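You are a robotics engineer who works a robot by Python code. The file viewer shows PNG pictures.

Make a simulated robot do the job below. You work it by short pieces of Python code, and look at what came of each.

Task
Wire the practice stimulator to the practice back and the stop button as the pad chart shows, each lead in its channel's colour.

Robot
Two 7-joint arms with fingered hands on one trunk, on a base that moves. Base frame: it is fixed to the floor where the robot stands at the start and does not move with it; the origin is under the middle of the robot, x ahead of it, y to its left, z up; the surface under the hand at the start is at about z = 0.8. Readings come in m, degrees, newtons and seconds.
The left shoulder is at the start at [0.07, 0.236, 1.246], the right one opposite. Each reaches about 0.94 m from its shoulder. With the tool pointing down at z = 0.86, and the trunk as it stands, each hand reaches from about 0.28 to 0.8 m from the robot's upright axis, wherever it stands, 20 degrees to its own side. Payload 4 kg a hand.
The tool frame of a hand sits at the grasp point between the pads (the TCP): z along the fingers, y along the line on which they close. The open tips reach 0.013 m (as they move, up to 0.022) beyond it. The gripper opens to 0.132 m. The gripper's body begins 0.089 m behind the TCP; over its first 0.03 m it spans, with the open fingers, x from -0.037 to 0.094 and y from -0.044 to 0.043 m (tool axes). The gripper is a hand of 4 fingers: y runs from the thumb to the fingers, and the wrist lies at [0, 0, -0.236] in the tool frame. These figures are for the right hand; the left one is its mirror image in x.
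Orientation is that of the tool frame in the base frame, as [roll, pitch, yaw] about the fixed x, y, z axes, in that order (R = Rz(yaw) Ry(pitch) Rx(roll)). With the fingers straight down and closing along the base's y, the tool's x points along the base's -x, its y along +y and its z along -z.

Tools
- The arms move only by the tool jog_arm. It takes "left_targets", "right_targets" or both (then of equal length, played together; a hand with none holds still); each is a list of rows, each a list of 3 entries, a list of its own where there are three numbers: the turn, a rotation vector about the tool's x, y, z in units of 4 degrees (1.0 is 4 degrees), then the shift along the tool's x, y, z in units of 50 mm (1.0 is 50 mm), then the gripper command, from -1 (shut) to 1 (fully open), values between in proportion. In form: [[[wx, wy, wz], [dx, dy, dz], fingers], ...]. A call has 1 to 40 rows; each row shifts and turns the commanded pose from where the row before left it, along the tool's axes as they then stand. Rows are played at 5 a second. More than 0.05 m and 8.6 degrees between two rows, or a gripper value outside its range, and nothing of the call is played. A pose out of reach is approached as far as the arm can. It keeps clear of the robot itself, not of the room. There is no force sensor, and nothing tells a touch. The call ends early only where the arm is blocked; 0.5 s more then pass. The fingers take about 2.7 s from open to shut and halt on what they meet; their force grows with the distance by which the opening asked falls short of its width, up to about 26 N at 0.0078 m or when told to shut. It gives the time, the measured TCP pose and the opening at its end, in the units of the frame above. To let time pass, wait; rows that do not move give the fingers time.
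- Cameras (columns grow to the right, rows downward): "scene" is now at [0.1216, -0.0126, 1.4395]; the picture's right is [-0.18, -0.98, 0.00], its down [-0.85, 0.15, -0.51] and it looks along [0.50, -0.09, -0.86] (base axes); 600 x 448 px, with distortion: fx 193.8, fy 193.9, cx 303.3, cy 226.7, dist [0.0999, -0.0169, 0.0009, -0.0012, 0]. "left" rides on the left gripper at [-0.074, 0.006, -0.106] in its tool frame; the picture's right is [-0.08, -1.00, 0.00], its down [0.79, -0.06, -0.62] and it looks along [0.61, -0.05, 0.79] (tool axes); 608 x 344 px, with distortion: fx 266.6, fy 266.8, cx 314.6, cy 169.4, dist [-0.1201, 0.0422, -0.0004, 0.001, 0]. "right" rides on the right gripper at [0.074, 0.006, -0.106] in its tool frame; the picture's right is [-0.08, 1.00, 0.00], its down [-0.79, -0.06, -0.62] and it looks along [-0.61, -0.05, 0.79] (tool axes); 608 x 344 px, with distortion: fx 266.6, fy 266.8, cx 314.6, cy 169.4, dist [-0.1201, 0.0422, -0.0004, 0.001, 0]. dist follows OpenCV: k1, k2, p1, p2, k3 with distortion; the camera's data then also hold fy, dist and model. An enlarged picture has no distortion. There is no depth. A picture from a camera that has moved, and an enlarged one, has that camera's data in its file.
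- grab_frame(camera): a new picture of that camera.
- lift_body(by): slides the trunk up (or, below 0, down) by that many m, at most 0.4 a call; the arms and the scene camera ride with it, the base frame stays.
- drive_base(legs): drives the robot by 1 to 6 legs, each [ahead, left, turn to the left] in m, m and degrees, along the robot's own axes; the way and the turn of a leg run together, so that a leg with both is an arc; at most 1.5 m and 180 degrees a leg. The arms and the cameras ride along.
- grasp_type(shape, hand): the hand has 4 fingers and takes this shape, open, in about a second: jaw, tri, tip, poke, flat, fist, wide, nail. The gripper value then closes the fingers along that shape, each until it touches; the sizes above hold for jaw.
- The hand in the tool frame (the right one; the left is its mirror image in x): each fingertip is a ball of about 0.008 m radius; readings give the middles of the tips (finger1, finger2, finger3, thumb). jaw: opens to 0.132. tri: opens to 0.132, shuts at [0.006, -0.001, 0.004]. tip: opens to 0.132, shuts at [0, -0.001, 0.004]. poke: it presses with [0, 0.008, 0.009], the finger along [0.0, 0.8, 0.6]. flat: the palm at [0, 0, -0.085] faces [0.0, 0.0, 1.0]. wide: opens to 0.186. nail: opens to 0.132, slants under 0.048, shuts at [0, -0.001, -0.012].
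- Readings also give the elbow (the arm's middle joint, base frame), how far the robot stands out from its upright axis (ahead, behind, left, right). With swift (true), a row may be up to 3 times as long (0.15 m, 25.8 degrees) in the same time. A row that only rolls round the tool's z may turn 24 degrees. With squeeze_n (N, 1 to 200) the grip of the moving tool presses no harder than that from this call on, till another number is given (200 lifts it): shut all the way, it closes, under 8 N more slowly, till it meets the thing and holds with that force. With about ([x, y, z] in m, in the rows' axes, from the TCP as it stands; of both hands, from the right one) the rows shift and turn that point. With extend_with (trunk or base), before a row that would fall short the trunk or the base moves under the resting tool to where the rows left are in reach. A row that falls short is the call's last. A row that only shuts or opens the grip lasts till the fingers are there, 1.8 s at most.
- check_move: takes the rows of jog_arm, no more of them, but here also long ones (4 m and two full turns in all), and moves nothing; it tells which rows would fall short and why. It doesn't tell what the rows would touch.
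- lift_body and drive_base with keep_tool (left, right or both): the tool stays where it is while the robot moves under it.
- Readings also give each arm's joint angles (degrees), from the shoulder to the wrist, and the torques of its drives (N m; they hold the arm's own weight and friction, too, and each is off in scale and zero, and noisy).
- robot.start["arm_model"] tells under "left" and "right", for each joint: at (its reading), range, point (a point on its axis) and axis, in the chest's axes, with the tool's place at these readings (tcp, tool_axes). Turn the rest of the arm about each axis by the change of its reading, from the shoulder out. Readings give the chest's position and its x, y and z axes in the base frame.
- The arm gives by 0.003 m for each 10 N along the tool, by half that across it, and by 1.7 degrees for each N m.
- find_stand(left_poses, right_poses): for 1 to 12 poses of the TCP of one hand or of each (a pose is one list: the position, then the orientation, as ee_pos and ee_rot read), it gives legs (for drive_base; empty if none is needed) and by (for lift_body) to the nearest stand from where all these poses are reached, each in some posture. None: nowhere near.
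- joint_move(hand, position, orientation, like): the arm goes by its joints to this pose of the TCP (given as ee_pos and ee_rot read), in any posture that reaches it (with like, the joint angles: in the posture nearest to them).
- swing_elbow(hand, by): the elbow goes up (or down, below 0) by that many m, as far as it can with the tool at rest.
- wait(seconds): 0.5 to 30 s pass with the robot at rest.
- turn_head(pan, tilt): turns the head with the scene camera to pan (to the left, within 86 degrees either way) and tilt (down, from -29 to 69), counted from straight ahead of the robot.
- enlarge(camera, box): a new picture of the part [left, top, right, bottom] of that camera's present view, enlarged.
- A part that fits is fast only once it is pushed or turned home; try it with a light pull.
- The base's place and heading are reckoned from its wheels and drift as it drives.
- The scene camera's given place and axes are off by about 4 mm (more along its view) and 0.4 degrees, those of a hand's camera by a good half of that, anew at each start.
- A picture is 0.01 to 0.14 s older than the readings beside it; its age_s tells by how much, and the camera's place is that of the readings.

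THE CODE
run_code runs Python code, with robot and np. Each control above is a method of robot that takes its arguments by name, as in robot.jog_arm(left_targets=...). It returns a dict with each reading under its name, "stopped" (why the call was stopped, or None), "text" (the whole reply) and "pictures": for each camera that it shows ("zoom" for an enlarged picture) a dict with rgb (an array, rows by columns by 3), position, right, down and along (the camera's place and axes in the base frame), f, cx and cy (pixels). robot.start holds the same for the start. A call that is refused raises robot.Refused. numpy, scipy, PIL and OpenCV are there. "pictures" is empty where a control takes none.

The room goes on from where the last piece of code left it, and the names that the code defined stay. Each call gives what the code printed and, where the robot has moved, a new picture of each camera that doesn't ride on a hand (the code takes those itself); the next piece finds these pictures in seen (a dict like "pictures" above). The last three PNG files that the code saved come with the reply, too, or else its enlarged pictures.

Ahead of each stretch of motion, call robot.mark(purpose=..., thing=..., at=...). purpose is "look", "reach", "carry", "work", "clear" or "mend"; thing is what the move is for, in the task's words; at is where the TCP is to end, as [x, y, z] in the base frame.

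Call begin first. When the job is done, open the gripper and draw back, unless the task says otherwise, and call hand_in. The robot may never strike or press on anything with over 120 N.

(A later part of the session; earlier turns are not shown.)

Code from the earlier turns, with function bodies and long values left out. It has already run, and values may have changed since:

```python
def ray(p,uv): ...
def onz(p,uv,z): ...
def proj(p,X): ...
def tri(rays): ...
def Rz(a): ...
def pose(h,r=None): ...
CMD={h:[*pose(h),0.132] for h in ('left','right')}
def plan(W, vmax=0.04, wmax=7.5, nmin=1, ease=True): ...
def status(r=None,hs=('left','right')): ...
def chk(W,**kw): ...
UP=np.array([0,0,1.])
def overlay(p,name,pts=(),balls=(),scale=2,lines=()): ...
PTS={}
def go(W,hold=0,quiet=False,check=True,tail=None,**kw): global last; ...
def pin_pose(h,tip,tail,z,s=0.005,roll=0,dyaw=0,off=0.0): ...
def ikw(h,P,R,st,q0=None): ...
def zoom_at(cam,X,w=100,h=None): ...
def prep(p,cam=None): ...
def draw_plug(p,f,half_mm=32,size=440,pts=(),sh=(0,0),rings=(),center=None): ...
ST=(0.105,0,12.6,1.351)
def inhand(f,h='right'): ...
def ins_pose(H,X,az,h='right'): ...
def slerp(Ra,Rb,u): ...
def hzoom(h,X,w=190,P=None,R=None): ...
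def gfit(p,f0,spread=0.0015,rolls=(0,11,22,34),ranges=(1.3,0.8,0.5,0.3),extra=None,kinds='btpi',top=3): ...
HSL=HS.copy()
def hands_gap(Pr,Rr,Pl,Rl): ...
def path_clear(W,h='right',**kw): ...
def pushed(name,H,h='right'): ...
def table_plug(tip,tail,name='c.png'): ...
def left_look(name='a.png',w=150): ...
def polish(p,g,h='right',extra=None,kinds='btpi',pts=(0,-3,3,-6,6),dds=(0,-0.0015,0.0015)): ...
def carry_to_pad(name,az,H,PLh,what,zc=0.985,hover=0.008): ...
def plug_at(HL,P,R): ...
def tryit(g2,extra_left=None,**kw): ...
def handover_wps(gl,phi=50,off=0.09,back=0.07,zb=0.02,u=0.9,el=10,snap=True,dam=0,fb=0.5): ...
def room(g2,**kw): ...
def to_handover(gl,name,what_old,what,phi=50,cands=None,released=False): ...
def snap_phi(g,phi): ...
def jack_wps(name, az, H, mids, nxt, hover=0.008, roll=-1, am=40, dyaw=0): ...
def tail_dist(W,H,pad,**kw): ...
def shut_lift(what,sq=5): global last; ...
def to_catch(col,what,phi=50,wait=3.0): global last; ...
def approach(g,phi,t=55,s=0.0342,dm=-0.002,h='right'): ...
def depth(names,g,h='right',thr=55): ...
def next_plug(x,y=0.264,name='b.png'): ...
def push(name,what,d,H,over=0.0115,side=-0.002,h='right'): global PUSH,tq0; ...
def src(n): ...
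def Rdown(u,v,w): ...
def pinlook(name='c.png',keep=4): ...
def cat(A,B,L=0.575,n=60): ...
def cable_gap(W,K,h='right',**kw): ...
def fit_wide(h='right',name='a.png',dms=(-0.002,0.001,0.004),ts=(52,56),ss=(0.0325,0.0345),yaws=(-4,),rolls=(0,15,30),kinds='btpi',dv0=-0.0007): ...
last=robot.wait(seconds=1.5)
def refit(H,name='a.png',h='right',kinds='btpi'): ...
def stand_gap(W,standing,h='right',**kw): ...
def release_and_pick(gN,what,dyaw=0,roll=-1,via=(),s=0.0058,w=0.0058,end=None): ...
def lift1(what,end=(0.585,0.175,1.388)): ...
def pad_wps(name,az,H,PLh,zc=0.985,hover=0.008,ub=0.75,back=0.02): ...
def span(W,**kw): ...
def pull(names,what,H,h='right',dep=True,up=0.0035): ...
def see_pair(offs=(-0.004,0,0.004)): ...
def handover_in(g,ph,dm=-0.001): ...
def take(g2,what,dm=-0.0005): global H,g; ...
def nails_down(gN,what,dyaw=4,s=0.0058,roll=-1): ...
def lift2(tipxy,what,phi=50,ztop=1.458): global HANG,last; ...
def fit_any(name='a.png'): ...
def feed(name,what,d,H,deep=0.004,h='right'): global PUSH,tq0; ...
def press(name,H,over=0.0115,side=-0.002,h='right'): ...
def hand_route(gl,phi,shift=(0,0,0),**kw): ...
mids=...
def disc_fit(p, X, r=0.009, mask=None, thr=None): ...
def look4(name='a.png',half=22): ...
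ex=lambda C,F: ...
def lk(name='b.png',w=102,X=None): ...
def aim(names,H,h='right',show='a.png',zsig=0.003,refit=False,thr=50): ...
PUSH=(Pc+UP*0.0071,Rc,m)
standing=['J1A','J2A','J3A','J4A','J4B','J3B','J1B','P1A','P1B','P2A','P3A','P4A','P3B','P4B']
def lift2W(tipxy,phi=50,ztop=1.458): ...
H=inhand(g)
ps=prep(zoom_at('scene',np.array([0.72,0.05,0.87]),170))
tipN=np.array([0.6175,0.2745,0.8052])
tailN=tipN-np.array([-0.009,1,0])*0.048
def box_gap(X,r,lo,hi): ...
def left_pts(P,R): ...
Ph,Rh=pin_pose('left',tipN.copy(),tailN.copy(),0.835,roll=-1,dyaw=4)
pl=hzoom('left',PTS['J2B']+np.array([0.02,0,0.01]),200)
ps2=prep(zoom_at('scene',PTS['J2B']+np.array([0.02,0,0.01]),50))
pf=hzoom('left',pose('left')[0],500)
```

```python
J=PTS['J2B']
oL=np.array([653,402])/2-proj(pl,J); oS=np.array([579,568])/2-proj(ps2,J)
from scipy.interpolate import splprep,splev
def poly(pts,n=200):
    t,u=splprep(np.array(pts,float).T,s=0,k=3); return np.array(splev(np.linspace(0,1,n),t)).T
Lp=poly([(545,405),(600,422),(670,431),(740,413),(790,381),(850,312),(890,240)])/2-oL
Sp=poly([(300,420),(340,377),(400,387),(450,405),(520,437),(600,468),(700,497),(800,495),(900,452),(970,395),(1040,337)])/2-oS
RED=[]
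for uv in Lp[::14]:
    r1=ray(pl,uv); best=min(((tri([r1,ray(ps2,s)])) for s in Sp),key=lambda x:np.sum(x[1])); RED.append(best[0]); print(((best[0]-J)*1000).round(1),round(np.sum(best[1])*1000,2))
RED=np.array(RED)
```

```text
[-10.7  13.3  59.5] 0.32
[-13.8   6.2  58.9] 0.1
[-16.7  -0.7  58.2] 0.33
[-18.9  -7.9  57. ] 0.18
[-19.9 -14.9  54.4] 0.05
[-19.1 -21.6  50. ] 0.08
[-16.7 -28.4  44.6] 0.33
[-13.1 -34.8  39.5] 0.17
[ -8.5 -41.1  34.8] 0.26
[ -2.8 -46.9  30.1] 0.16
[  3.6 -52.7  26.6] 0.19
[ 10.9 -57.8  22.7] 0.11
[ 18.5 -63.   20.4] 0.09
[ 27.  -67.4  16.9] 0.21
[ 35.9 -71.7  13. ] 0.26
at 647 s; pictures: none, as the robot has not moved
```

```python
def jack_wps2(name,az,H,mids,nxt,hover=0.008,roll=-1,am=40,dyaw=0,zl=0.835,pre=(0.003,0,0.035)):
    W=jack_wps(name,az,H,mids,nxt,hover,roll,am,dyaw); rw=W['right']; rw[-2]=(rw[-1][0]+np.array(pre),)+tuple(rw[-2][1:])
    if nxt is not None:
        Pl,Rl,wl=CMD['left']; Ph,Rh=pin_pose('left',nxt[0].copy(),nxt[1].copy(),zl,roll=roll,dyaw=dyaw); wl=0.0058
        lw=[(Pl+[-0.04,0.08,0.02],slerp(Rl,Rh,0.15),wl),(np.array([0.585,0.25,1.12]),slerp(Rl,Rh,0.7),wl),(Ph+[-0.005,0.015,0.08],Rh,wl)]
        n=len(rw)-len(lw); lw+=[(Ph+(lw[2][0]-Ph)*(1-(k+1)/n)**2,Rh,wl) for k in range(n)]; W['left']=lw
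    return W
Pc=CMD['right'][0]
mids=[(Pc+[-0.005,-0.017,0.03],0.25),((0.72,-0.02,1.20),1.0),((0.755,0.02,1.14),1.5),((0.745,0.105,1.01),1.95)]
kw=dict(vmax=0.045,wmax=8.3)
W=jack_wps2('J2B',20,H,mids,(tipN,tailN),dyaw=10,zl=0.89,pre=(0.011,0,0.03))
path_clear(W,**kw); tail_dist(W,H,'P2B',**kw); stand_gap(W,standing,**kw); chk(W,**kw)
PS=plan(W,**kw)[1]; print([hands_gap(P,R,Pl,Rl)[0] for P,R,Pl,Rl in zip(*PS['right'],*PS['left'])])
print([box_gap(*left_pts(P,R),(0.72,0.315,0.8),(0.85,0.7,1.15))[0] for P,R in zip(*PS['left'])])
q=np.array(last['right_joint angles']); 
for P,R in list(zip(*PS['right']))[::3]:
    q,e=ikw('right',P,R,ST,q); print(P.round(3),q.round(0),round(e,4))
```

```text
max x 0.864 min z 0.888 hands gap 23 rows 33
tail to tail max 0.459
gap to standing plugs and their cable bows [244, 240, 233, 222, 207, 191, 173, 153, 131, 110, 85, 60, 38, 30, 26, 19]
33 rows: every row is in reach
left fingertips at the last pose, as now bent (base frame): [[0.514, 0.278, 0.901], [0.604, 0.271, 0.9], [0.522, 0.232, 0.901], [0.63, 0.276, 0.903]]
right fingertips at the last pose, as now bent (base frame): [[0.641, 0.156, 0.885], [0.712, 0.15, 0.894], [0.656, 0.191, 0.91], [0.733, 0.141, 0.895]]
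[24, 23, 35, 49, 64, 81, 97, 114, 131, 149, 168, 186, 204, 220, 235, 239, 237, 229, 220, 212, 205, 197, 184, 167, 149, 131, 107, 81, 57, 35, 32, 44, 50]
[np.float64(173.4), np.float64(163.7), np.float64(154.8), np.float64(149.1), np.float64(144.7), np.float64(142.5), np.float64(143.2), np.float64(146.8), np.float64(152.5), np.float64(160.0), np.float64(164.1), np.float64(155.0), np.float64(147.2), np.float64(138.8), np.float64(130.0), np.float64(120.0), np.float64(108.2), np.float64(96.0), np.float64(83.8), np.float64(72.4), np.float64(62.9), np.float64(55.9), np.float64(53.1), np.float64(52.8), np.float64(52.8), np.float64(53.0), np.float64(53.4), np.float64(53.8), np.float64(53.4), np.float64(52.8), np.float64(52.7), np.float64(52.9), np.float64(52.8)]
[0.652 0.033 1.156] [  2.  23. -51. 110.  49.  20. 123.] 0.0
[0.649 0.02  1.18 ] [  3.  32. -46. 110.  38.  29. 115.] 0.0
[0.657 0.006 1.189] [  8.  41. -42. 106.  27.  39. 108.] 0.0
[ 0.678 -0.007  1.195] [ 18.  49. -42.  99.  16.  48.  99.] 0.0
[ 0.704 -0.017  1.199] [ 34.  55. -50.  92.   2.  56.  86.] 0.0
[ 0.724 -0.02   1.199] [ 55.  57. -64.  85. -14.  60.  66.] 0.0
[ 0.742 -0.007  1.181] [ 74.  53. -80.  77. -30.  60.  42.] 0.0
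[0.755 0.015 1.147] [ 84.  47. -90.  74. -42.  52.  22.] 0.0
[0.754 0.045 1.103] [ 86.  43. -91.  78. -48.  35.   8.] 0.0
[0.748 0.088 1.037] [ 83.  36. -91.  83. -50.  12.  -2.] 0.0
[0.731 0.145 0.948] [ 73.  26. -89.  79. -47.  -6. -10.] 0.0
at 647 s; pictures: scene
```

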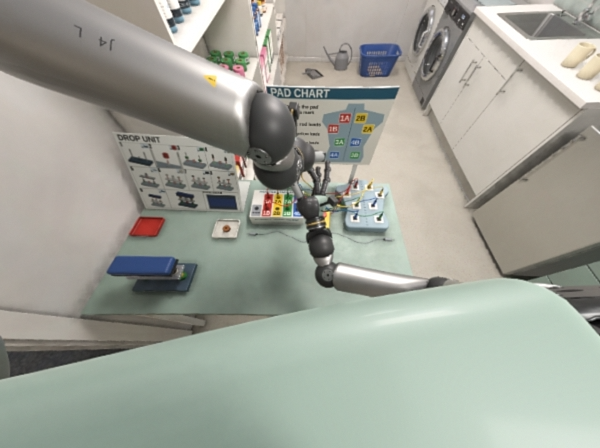

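```python
robot.mark(purpose='carry',thing='yellow lead 2B to jack 2B',at=W['right'][-1][0].tolist())
go(W,quiet=True,**kw); status(hs=['right'])
g=refit(H,name='d.png'); H=inhand(g)
NB=['J2B','JSTOP']; Xj,d,f=aim(NB,H)
```

```text
t 654.8 stopped None chest [0.1078, 0.0017, 1.349]
right [0.7203 0.1458 0.8977] err mm [ 4.2 -1.9 -7.9] deg [-0.7  0.3 -0.5] w 0.0065 q [89.0, 19.2, -125.2, 81.6, -22.1, 0.7, 8.9]
    tips [[22.5, 78.4, 3.3], [-0.1, 12.0, 4.8], [-22.5, 77.8, 4.0], [0.0, -12.3, 2.8]] tq [21.62, -1.23, 5.23, -1.58, 0.99, 0.05, 0.18]
101 b72/89 t32/34 p35/47 i23/35  {'s': 33.2, 'dm': 2.5, 'dv': -1.4, 't': 57.8, 'yaw': -2.5}
J2B 80 [-1.1 -0.8  0. ]; JSTOP 20 [ -1.2 -15.7   0. ]; 
 offset mm [-1.1 -0.8  0. ] +- [1.4 3.8 3. ] yaw 0.0 rms 0.0
tip->ring mm [-5.1  1.8  0.3] tilt 0.9
at 655 s; pictures: scene, d.png, b.png, a.png
```

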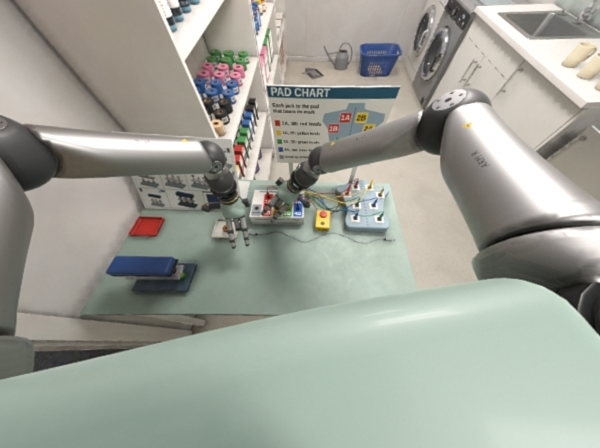

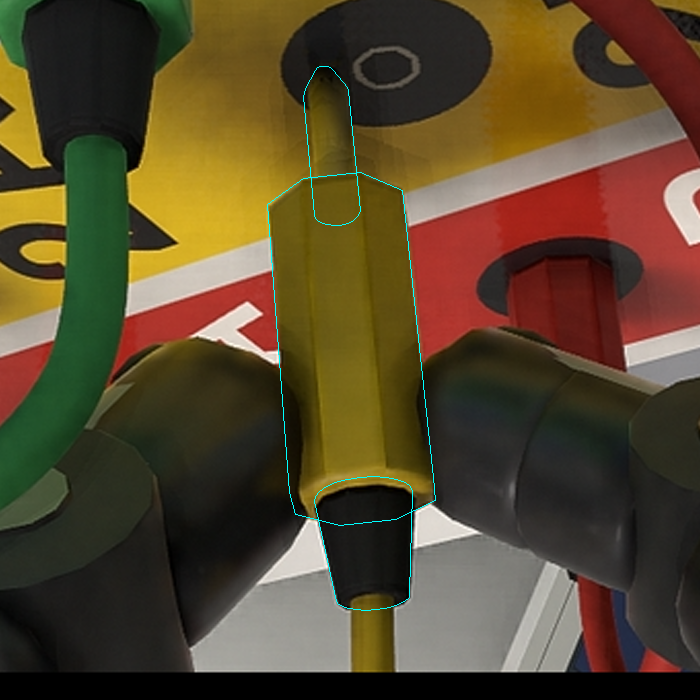

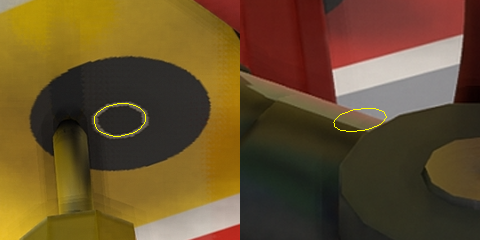

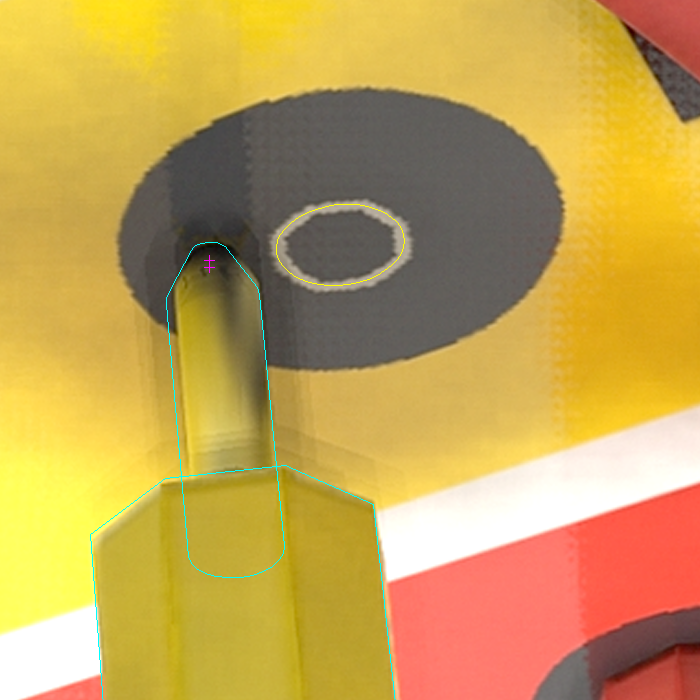

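```python
Pc,Rc,_=CMD['right']; d=Xj-f['tip']; d[2]=0
go({'right':[(Pc+UP*0.003+d*0.3,Rc,0),(Pc+d+UP*0.0035,Rc,0)]},nmin=2,quiet=True)
NB=['J2B']; g=refit(H,name='d.png'); H=inhand(g); Xj,d,f=aim(NB,H); status(hs=['right'])
```

```text
102 b69/84 t33/34 p36/45 i22/36  {'s': 33.5, 'dm': 2.3, 'dv': -1.4, 't': 57.3, 'yaw': -2.9}
J2B 73 [-1.  -0.2  0. ]; 
 offset mm [-1.  -0.2 -0. ] +- [1.5 3.6 3. ] yaw 0.0 rms 0.0
tip->ring mm [-0.7  1.1 -3. ] tilt 1.3
t 655.5 stopped None chest [0.1079, 0.0018, 1.349]
right [0.7157 0.1472 0.9013] err mm [ 4.7 -2.2 -7.8] deg [-0.7  0.3 -0.5] w 0.0065 q [89.4, 19.4, -125.0, 82.9, -22.5, -0.2, 9.3]
    tips [[22.5, 78.4, 3.3], [-0.1, 12.0, 4.8], [-22.5, 77.8, 4.0], [0.0, -12.3, 2.8]] tq [22.31, -0.75, 5.91, -0.99, 1.25, 0.12, 0.21]
at 656 s; pictures: scene, d.png, b.png, a.png
```

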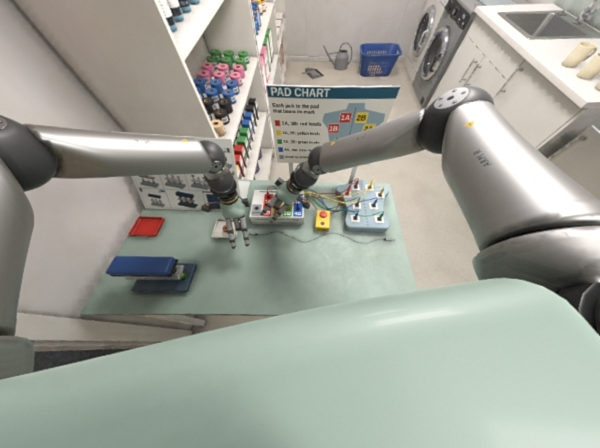

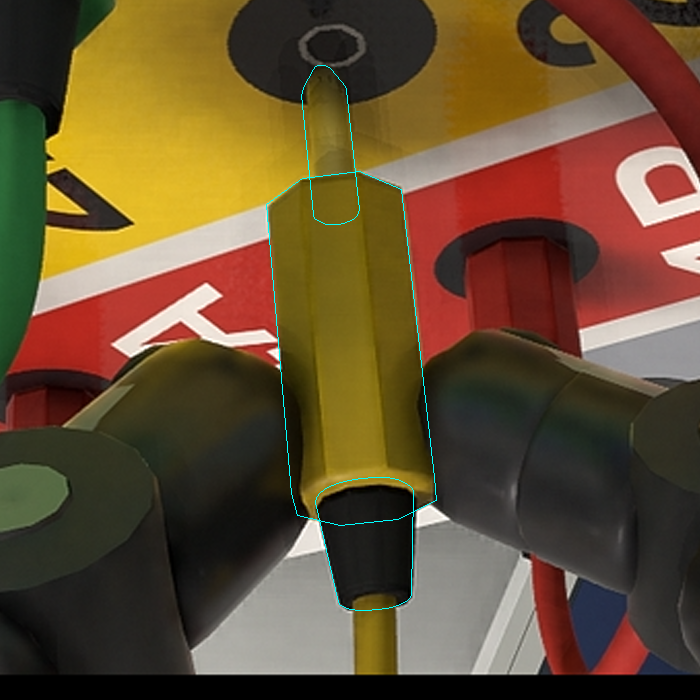

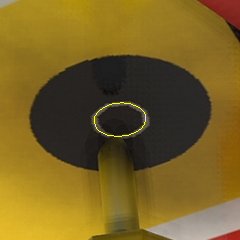

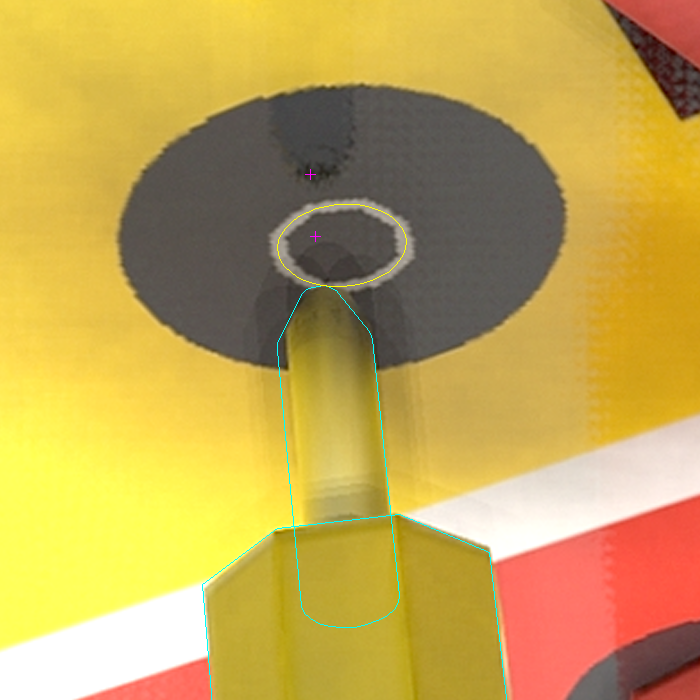

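```python
what='yellow lead 2B into jack 2B'
g=feed('J2B',what,np.array([-0.0006,0.0010,-0.003]),H)
```

```text
t 656.6 err [ 4.7 -4.4 -6.6] force [ 0.3  2.3 -3.8] w 0.0065
84 b76/90 t30/33 p0/0 i30/34  [ 0.048  0.018 -0.999] {'s': 33.5, 'dm': 1.7, 'dv': -1.3, 't': 59.2, 'yaw': -3.8}
at 657 s; pictures: scene, a.png, c.png
```

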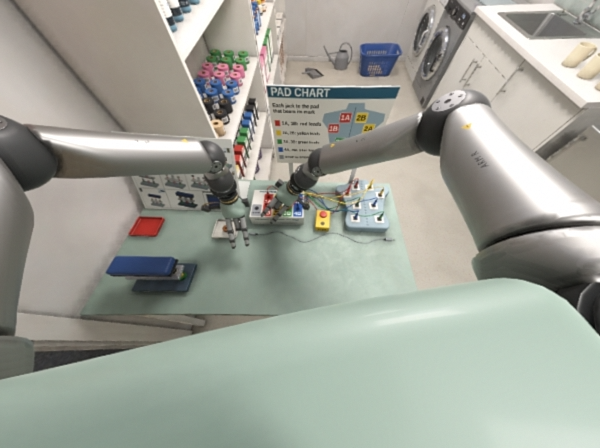

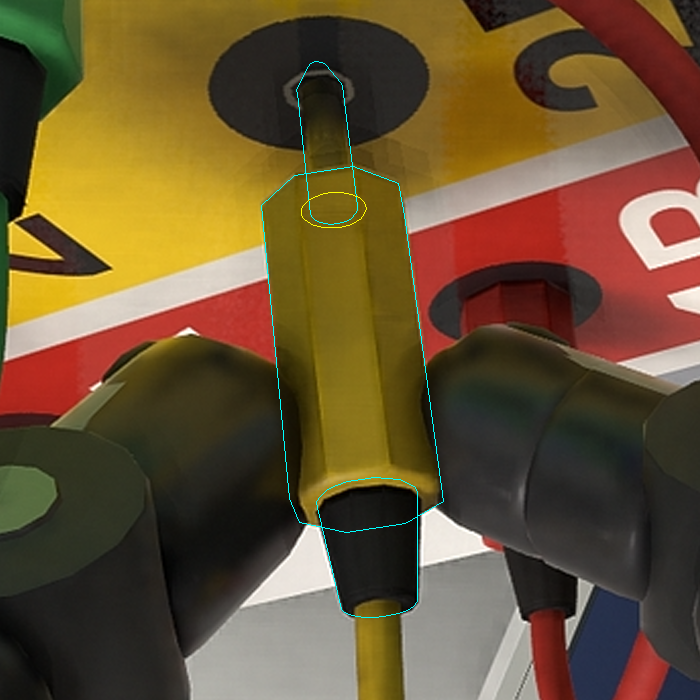

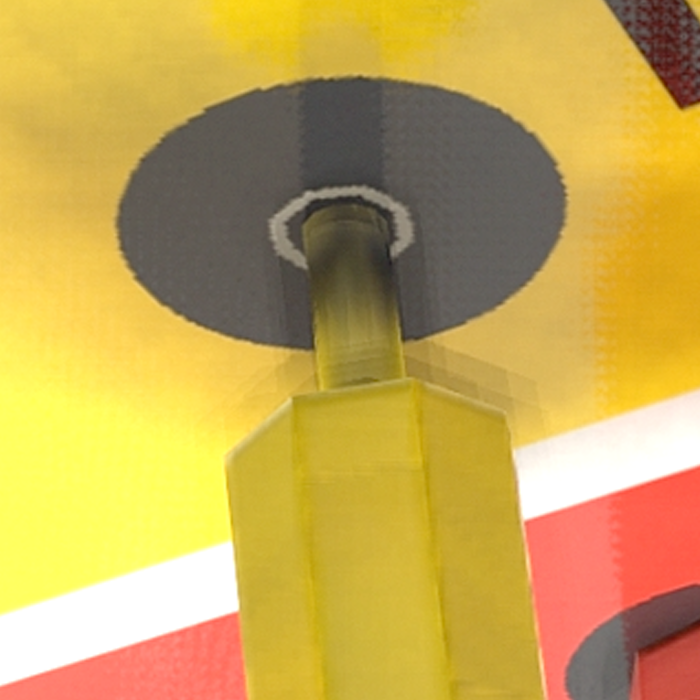

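```python
H=inhand(g); g=press('J2B',H,side=-0.002); p=lk('c.png',w=102,X=PTS['J2B']+UP*0.006)
```

```text
t 658.1 err [ 6.4 -0.3  1.7] force [ -0.8   0.3 -16.3] w 0.0078
80 b75/87 t30/34 p0/0 i31/32  [ 0.046  0.026 -0.999] {'s': 31.6, 'dm': 2.2, 'dv': -1.8, 't': 58.8, 'yaw': -3.4}
at 658 s; pictures: scene, a.png, c.png
```

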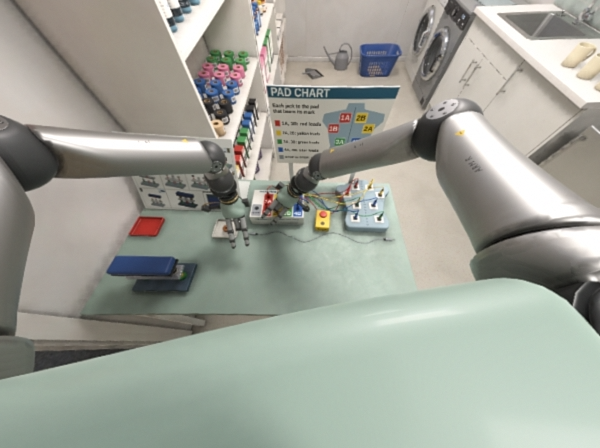

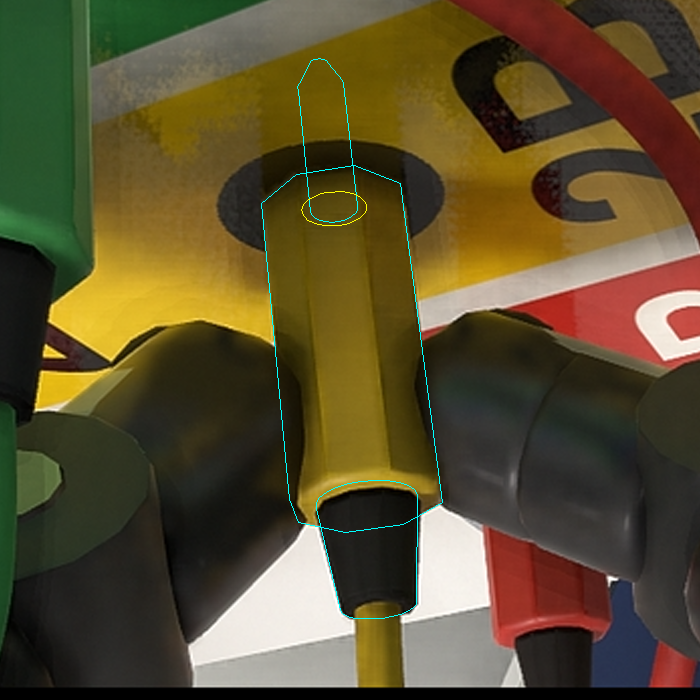

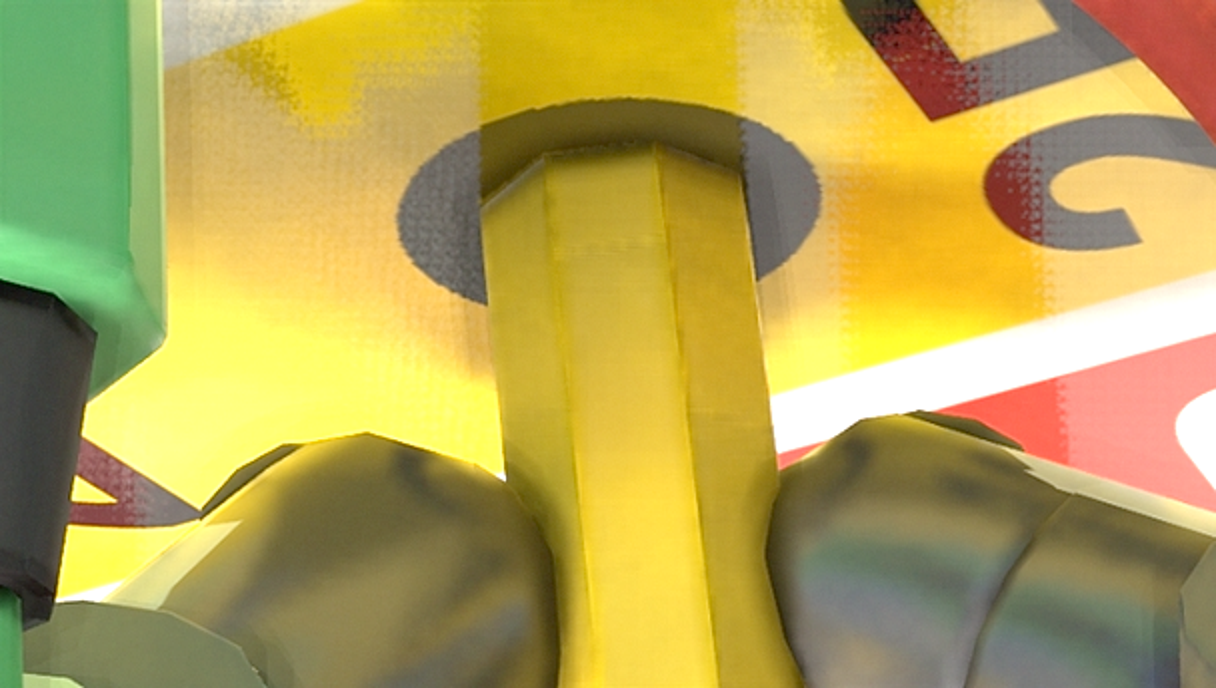

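```python
H=inhand(g); g=pull(NB,what,H,dep=False,up=0.003); p=lk('b.png',w=102,X=PTS['J2B']+UP*0.006)
gN=table_plug(tipN,tailN); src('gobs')
```

```text
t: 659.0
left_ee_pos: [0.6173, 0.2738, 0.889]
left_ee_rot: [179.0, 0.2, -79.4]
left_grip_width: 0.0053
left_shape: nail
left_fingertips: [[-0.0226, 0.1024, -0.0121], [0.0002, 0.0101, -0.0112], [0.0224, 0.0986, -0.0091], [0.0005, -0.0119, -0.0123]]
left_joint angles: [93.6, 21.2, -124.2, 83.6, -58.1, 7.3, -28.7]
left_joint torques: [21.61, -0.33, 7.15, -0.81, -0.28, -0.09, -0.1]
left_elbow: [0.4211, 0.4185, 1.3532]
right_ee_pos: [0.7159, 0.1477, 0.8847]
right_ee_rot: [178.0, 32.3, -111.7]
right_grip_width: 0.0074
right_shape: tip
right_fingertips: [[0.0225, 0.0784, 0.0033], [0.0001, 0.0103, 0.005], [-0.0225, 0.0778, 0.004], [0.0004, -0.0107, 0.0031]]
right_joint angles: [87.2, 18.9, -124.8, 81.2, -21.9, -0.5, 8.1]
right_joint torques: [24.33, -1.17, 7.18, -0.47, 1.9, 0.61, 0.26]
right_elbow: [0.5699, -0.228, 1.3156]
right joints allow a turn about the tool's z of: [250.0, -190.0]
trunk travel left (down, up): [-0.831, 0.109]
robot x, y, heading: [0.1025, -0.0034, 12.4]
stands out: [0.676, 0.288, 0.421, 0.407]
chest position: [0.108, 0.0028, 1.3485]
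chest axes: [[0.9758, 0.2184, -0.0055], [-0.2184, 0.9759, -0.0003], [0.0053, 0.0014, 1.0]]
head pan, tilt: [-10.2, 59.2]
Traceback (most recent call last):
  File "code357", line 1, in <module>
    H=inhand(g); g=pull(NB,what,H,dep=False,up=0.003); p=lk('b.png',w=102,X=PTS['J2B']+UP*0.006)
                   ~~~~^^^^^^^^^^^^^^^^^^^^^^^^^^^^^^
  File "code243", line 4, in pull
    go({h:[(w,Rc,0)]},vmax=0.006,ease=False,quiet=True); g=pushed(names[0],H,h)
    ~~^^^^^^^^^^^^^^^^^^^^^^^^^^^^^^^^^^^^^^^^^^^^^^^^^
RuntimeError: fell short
at 659 s; pictures: scene
```

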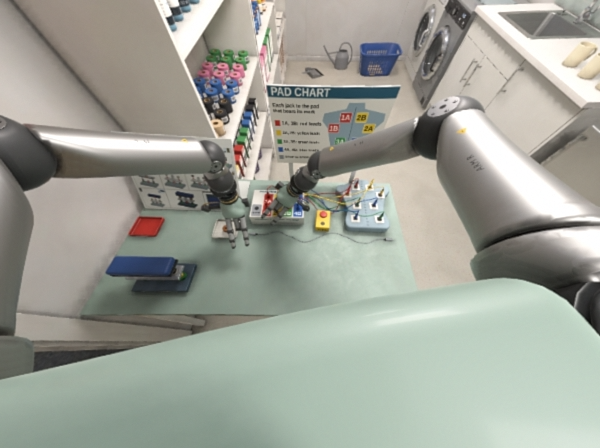

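```python
print(CMD['right'][0],PUSH[0]-UP*0.011,last['t'],last['stopped']); g=pushed('J2B',H); p=lk('b.png',w=102,X=PTS['J2B']+UP*0.006)
gN=table_plug(tipN,tailN); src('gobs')
```

```text
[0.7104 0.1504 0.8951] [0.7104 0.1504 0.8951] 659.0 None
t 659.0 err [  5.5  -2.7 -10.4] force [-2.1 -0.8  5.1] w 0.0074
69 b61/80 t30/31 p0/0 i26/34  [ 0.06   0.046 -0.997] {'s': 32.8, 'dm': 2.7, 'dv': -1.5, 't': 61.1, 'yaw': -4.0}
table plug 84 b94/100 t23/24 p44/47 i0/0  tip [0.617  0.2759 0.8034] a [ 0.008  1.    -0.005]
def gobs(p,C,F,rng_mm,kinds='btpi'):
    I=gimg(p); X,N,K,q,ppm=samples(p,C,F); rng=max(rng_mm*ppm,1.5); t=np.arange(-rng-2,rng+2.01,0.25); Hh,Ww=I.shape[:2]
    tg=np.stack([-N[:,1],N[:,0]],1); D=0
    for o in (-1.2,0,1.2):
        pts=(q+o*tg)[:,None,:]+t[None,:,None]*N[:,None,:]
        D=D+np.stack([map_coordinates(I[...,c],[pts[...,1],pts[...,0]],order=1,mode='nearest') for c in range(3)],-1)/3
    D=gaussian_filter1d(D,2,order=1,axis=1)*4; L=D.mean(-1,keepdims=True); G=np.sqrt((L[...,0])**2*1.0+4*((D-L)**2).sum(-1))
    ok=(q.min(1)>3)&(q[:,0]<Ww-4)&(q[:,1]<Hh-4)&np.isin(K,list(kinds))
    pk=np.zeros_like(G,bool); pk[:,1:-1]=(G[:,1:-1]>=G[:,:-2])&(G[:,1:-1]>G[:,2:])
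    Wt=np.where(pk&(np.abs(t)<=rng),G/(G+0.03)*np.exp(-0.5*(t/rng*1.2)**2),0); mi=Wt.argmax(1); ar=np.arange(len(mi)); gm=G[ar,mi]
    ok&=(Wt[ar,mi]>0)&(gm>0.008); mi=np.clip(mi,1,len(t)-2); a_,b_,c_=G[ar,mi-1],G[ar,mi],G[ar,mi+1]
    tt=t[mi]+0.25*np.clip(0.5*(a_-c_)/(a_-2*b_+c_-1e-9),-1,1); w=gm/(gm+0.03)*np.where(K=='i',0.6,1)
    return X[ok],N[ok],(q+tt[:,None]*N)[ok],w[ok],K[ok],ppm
at 659 s; pictures: a.png, b.png, c.png
```

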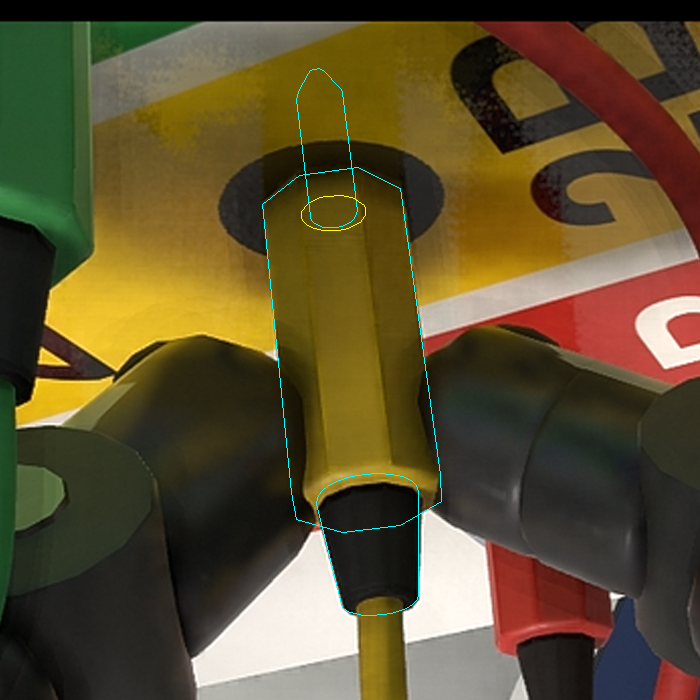

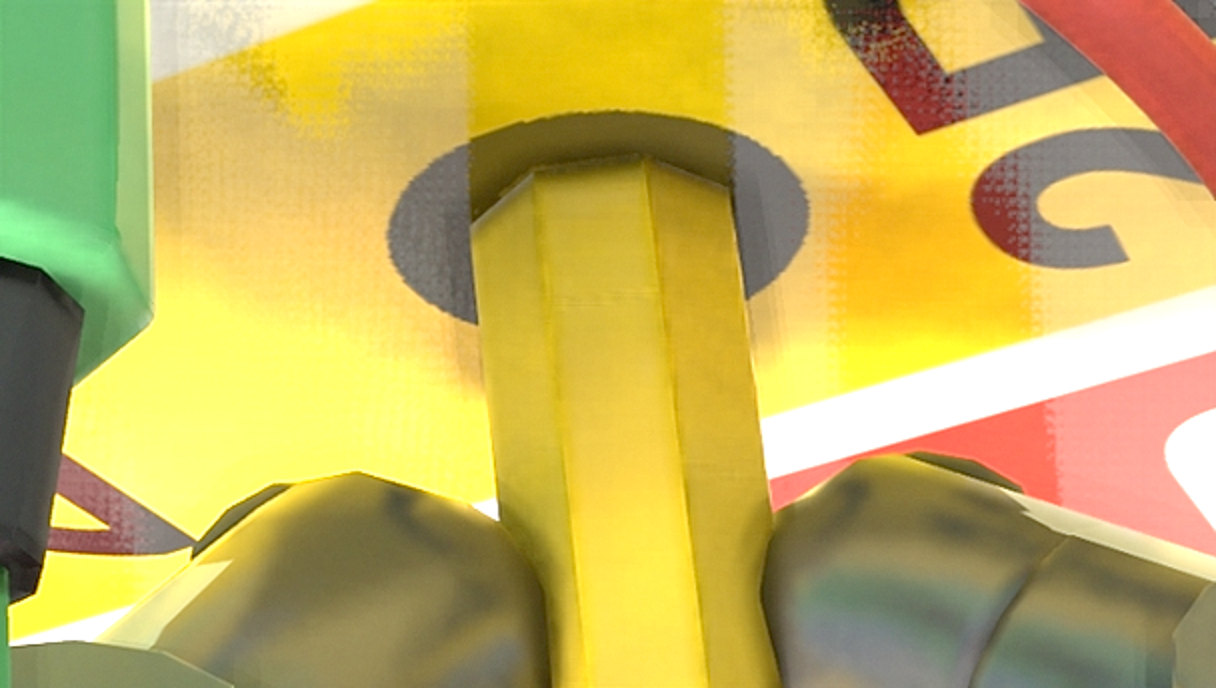

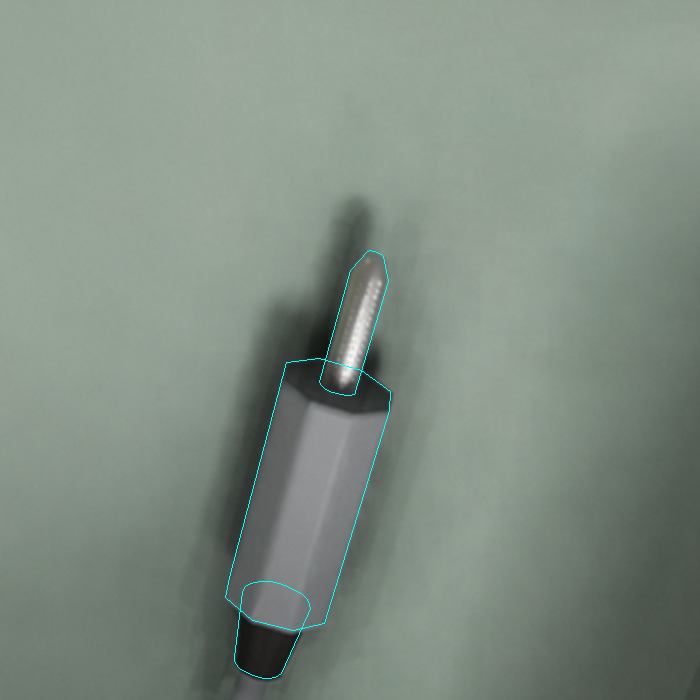

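```python
ps=prep(zoom_at('scene',np.array([0.70,0.12,0.92]),150)); overlay(ps,'a.png')
pf=hzoom('left',pose('left')[0],500); 
P,R=pose('left'); B,rb=left_pts(P,R)
overlay(pf,'c.png',balls=[(B[i],rb[i]) for i in (4,9,14)],pts=[np.array([0.668,0.262,0.861]),np.array([0.668,0.262,0.80])])
for dy in (4,8,10,12):
    Ph,Rh=pin_pose('left',gN['tip'].copy(),gN['tail'].copy(),0.803,s=0.0058,roll=-1,dyaw=dy); B,rb=left_pts(Ph,Rh)
    print(dy,'stim',box_gap(B,rb,(0.668,0.03,0.8),(0.812,0.263,0.861)),'tray',box_gap(B,rb,(0.585,0.306,0.8),(0.68,0.42,0.815)))
```

```text
4 stim (np.float64(-1.1), array([0.664, 0.273, 0.845])) tray (np.float64(24.4), array([0.649, 0.272, 0.824]))
8 stim (np.float64(2.0), array([0.663, 0.276, 0.845])) tray (np.float64(22.2), array([0.649, 0.274, 0.824]))
10 stim (np.float64(3.6), array([0.663, 0.278, 0.845])) tray (np.float64(21.2), array([0.649, 0.275, 0.824]))
12 stim (np.float64(5.2), array([0.66 , 0.279, 0.858])) tray (np.float64(20.1), array([0.648, 0.276, 0.824]))
at 659 s; pictures: a.png, c.png
```

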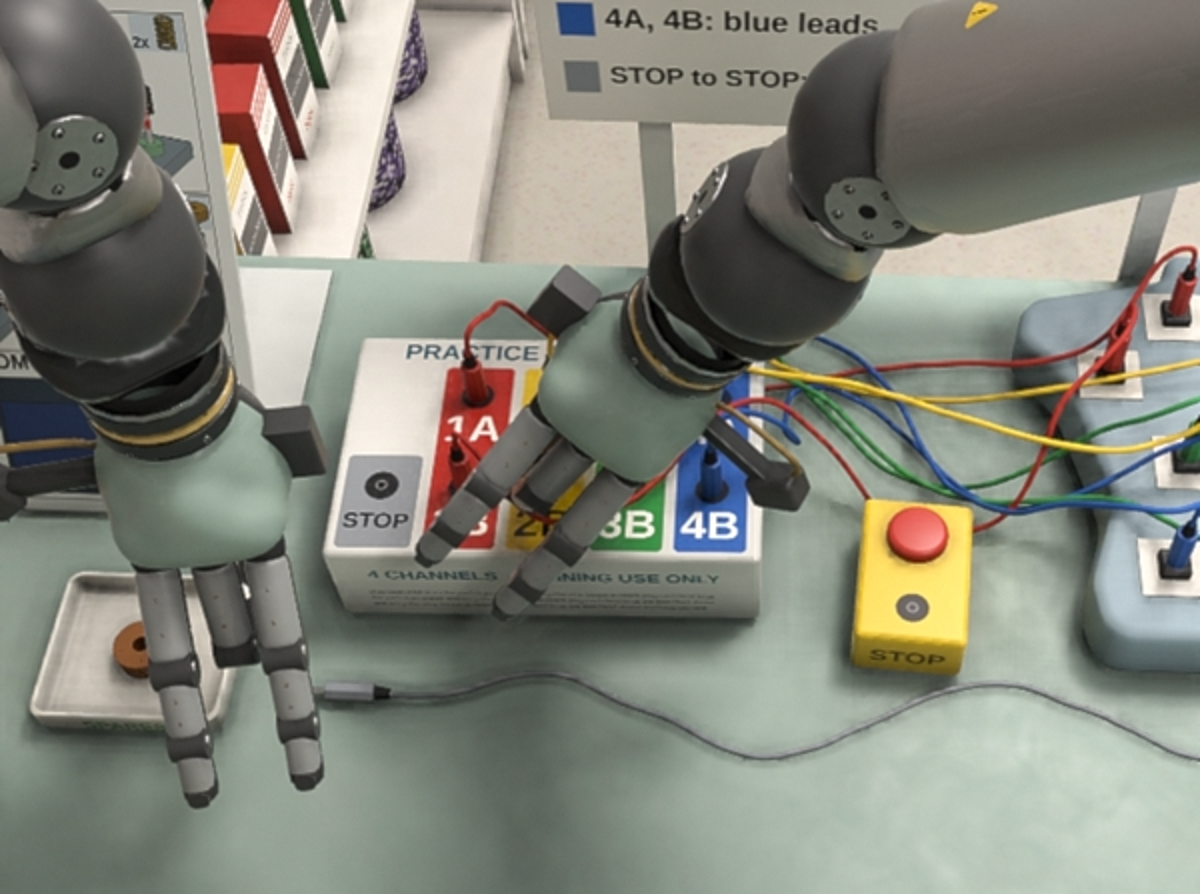

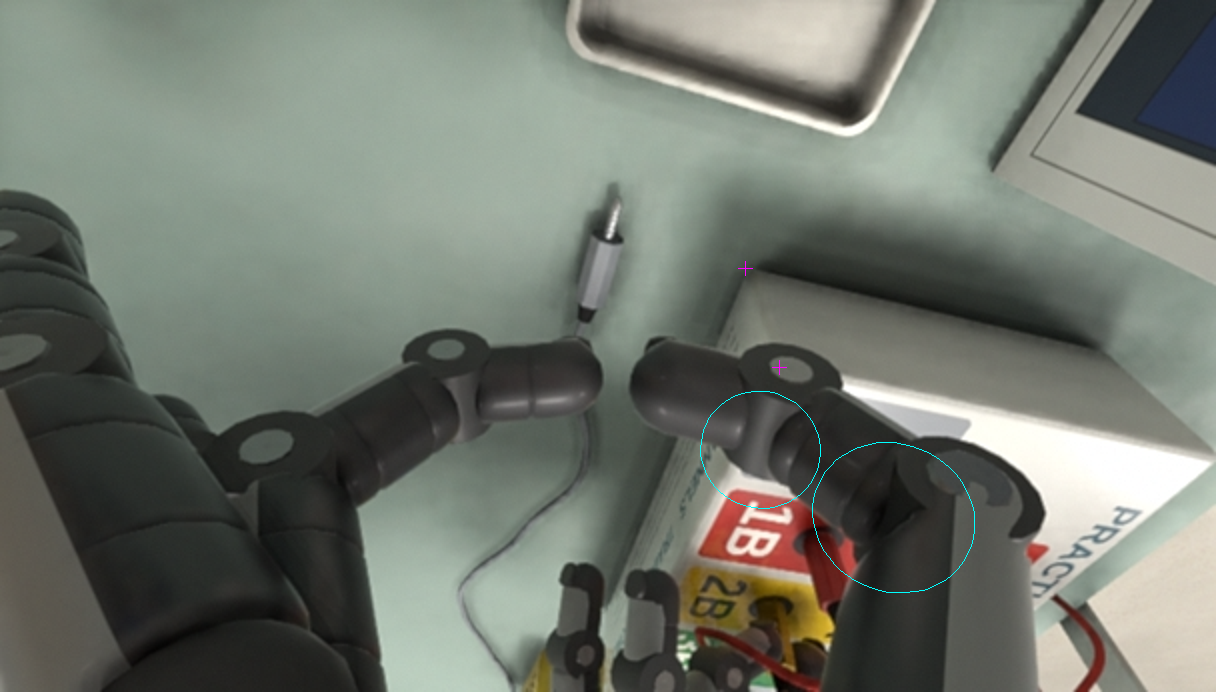

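```python
P,R=pose('left')
for uv in [(958,478),(1043,510),(792,368)]:
    o,dd=ray(pf,np.array(uv)/2); o=R.T@(o-P); dd=R.T@dd
    for xs in (-0.011,-0.013): print(uv,((o+dd*(xs-o[0])/dd[0])*1000).round(1))
print(onz(pf,np.array([748,268])/2,0.7985).round(4),onz(pf,np.array([1100,350])/2,0.7985).round(4),onz(pf,np.array([1213,455])/2,0.859).round(4),onz(pf,np.array([845,390])/2,0.859).round(4),onz(pf,np.array([690,450])/2,0.859).round(4))
```

```text
(958, 478) [-11.  -51.9 -44.6]
(958, 478) [-13.  -50.1 -46.6]
(1043, 510) [-11.  -62.  -50.1]
(1043, 510) [-13.  -59.8 -51.9]
(792, 368) [-11.  -32.6 -18.7]
(792, 368) [-13.  -31.4 -21.6]
[0.6694 0.2616 0.7985] [0.8162 0.2661 0.7985] [0.8126 0.2667 0.859 ] [0.6908 0.2585 0.859 ] [0.6558 0.2233 0.859 ]
at 659 s; pictures: none, as the robot has not moved
```

```python
standing.append('J2B')
release_and_pick(gN,'yellow lead 2B',dyaw=9,via=[(0.68,0.05,0.985)])
ps=prep(zoom_at('scene',np.array([0.72,0.05,0.87]),170)); overlay(ps,'b.png')
```

```text
plug in left tool [-1.8 -1.6 85.6]
t 662.6 stopped None chest [0.106, -0.0006, 1.3518]
left [0.6165 0.2701 0.7978] err mm [-0.8  4.3  0.3] deg [ 0.3 -0.3  0.3] w 0.0062 q [82.7, 16.2, -127.3, 71.3, -50.9, 5.3, -34.6]
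    tips [[-22.6, 102.4, -12.1], [0.2, 10.1, -11.2], [22.4, 98.6, -9.1], [0.9, -12.9, -13.6]] tq [21.04, -0.48, 5.57, -1.04, -0.27, -0.06, -0.15]
left tips [[0.2, 10.1, -11.2], [0.9, -12.9, -13.6]]
at 663 s; pictures: scene, a.png, c.png, b.png
```

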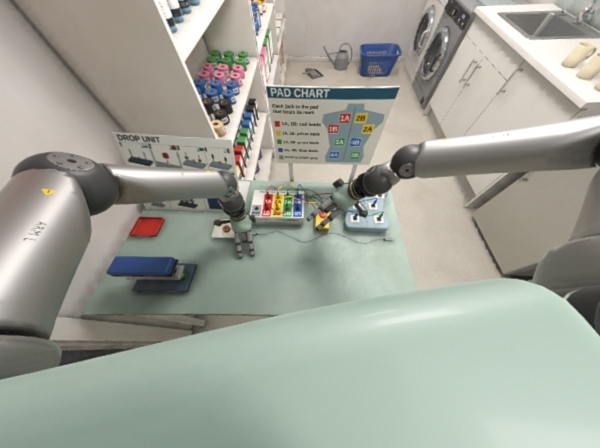

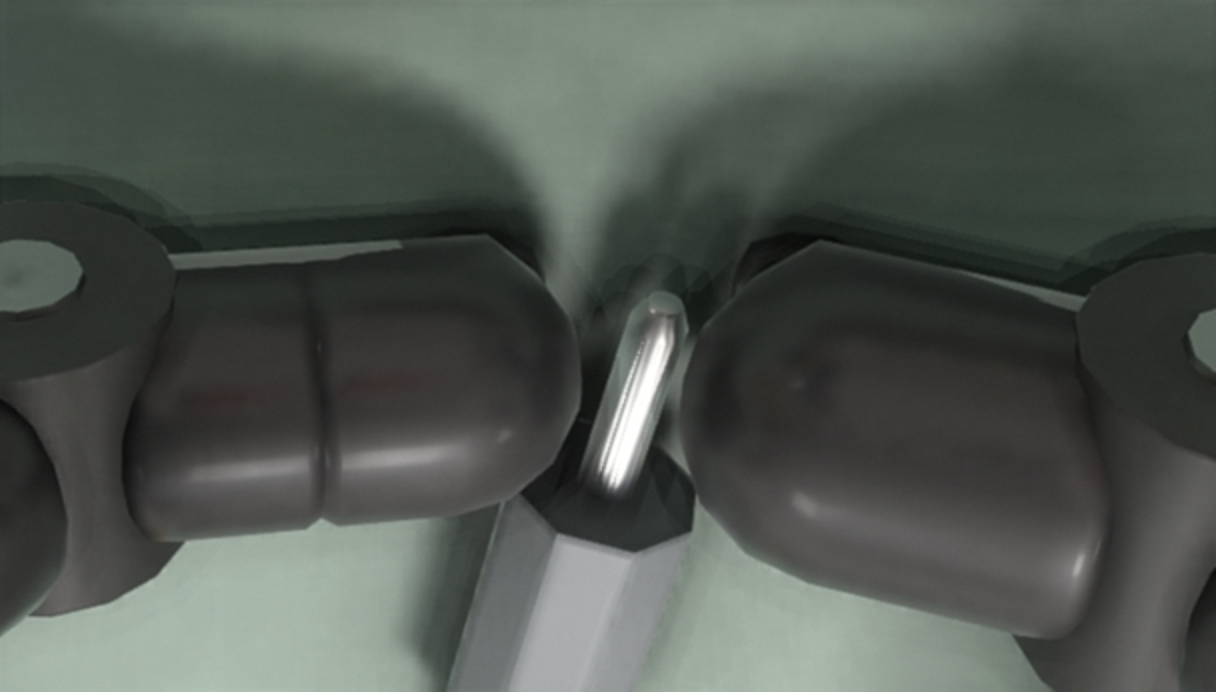

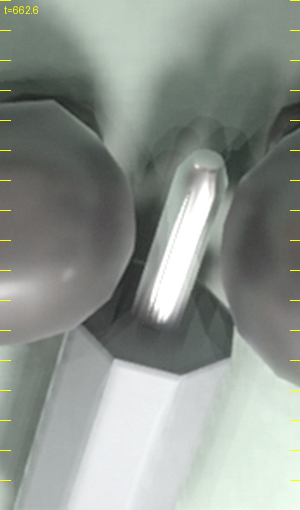

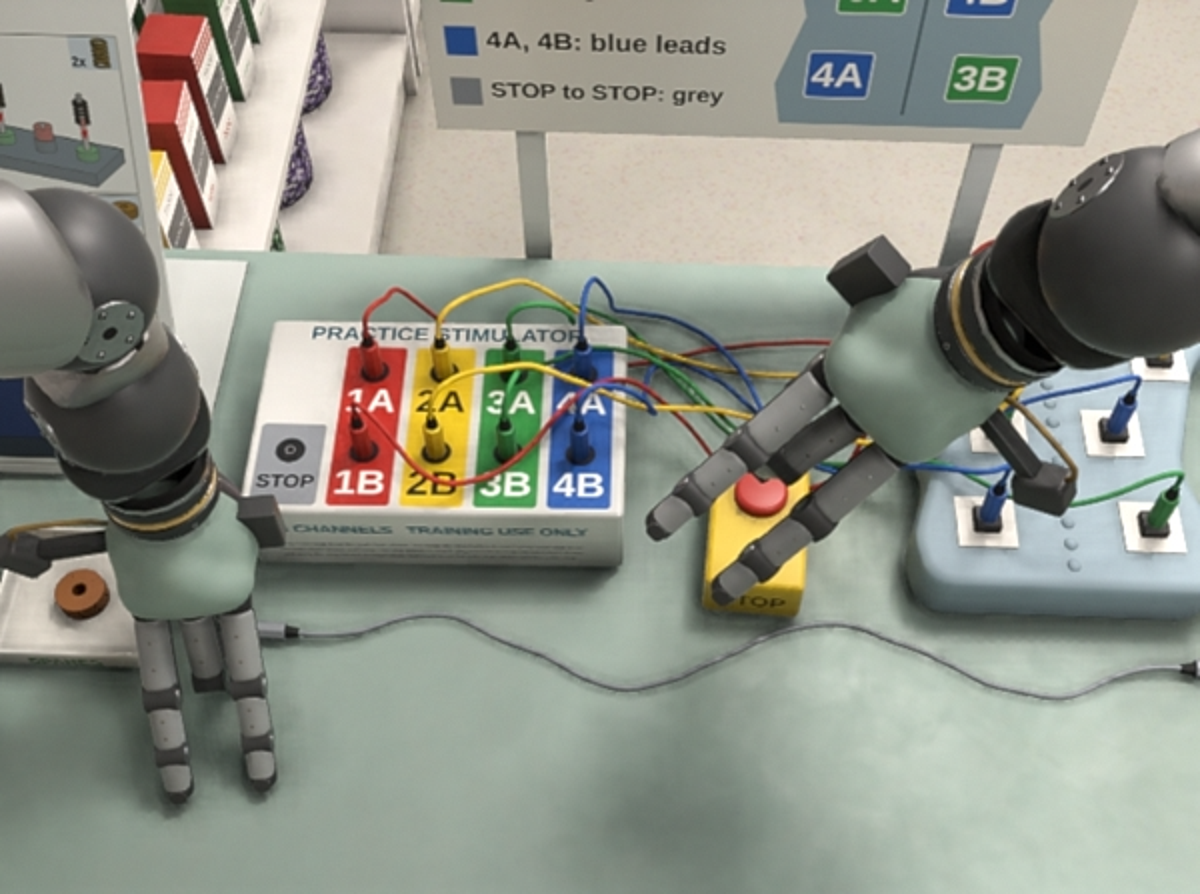

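```python
P,R=pose('left'); p=hzoom('left',gN['C'],190); out=[]
for dy in (-0.006,-0.003,0):
  for dz in (-0.004,-0.002,0):
    f0=dict(gN,C=gN['C']+np.array([0,dy,dz])); x=gfit(p,f0,spread=0.001,rolls=(0,),ranges=(1.5,0.9,0.5,0.3),extra=lambda C,F:np.r_[F[2,2]/0.02])
    out.append(x)
out.sort(key=lambda g:-g['score'])
for x in out[:4]: print(round(x['score']),x['n'],(R.T@(x['tip']-P)*1000).round(1),(R.T@x['a']).round(3),x['tip'])
draw_plug(p,out[0],size=700).save('a.png'); gN2=out[0]
```

```text
49 b67/68 t14/14 p11/24 i27/33  [-4.7 -2.7 -8.8] [-0.985 -0.17  -0.003] [0.6186 0.2752 0.8066]
35 b37/49 t12/15 p13/23 i18/27  [ 2.5 -2.1 -1.7] [-0.986 -0.162  0.024] [0.619  0.2679 0.7995]
34 b36/43 t9/15 p17/22 i14/27  [ 4.4 -2.1 -0.3] [-0.986 -0.163  0.022] [0.6192 0.2661 0.798 ]
33 b39/52 t5/6 p25/39 i18/28  [-2.3 -0.3 -6. ] [-0.984 -0.177 -0.019] [0.6165 0.2724 0.8038]
at 663 s; pictures: a.png
```

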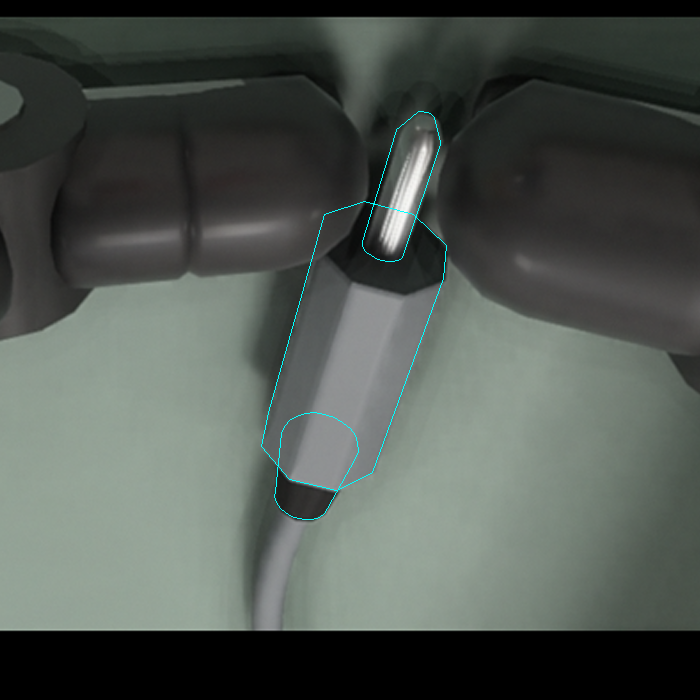

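```python
Pl,Rl,wl=CMD['left']; R2=Rz(2)@Rl; P2=Pl+np.array([0.0004,-0.0043,-0.0015])
what='grey STOP lead'; col='grey'
robot.mark(purpose='reach',thing=what,at=P2.tolist())
go({'left':[(Pl+np.array([0.0003,-0.0035,0.001]),R2,wl),(P2,R2,wl)]},vmax=0.004,ease=False,quiet=True); status(hs=['left']); left_look(); pinlook()
```

```text
t 663.5 stopped None chest [0.1059, -0.0006, 1.3518]
left [0.6171 0.2655 0.7965] err mm [-0.6  4.   0.5] deg [ 0.4 -0.1  0.1] w 0.0063 q [82.3, 15.6, -126.7, 70.8, -51.5, 5.1, -32.8]
    tips [[-22.6, 102.4, -12.1], [0.2, 10.1, -11.2], [23.7, 102.9, -11.7], [0.9, -12.9, -13.6]] tq [20.27, -1.54, 5.61, -0.46, 0.1, 0.13, -0.19]
left tips [[0.2, 10.1, -11.2], [0.9, -12.9, -13.6]]
at 663 s; pictures: scene, a.png, c.png
```

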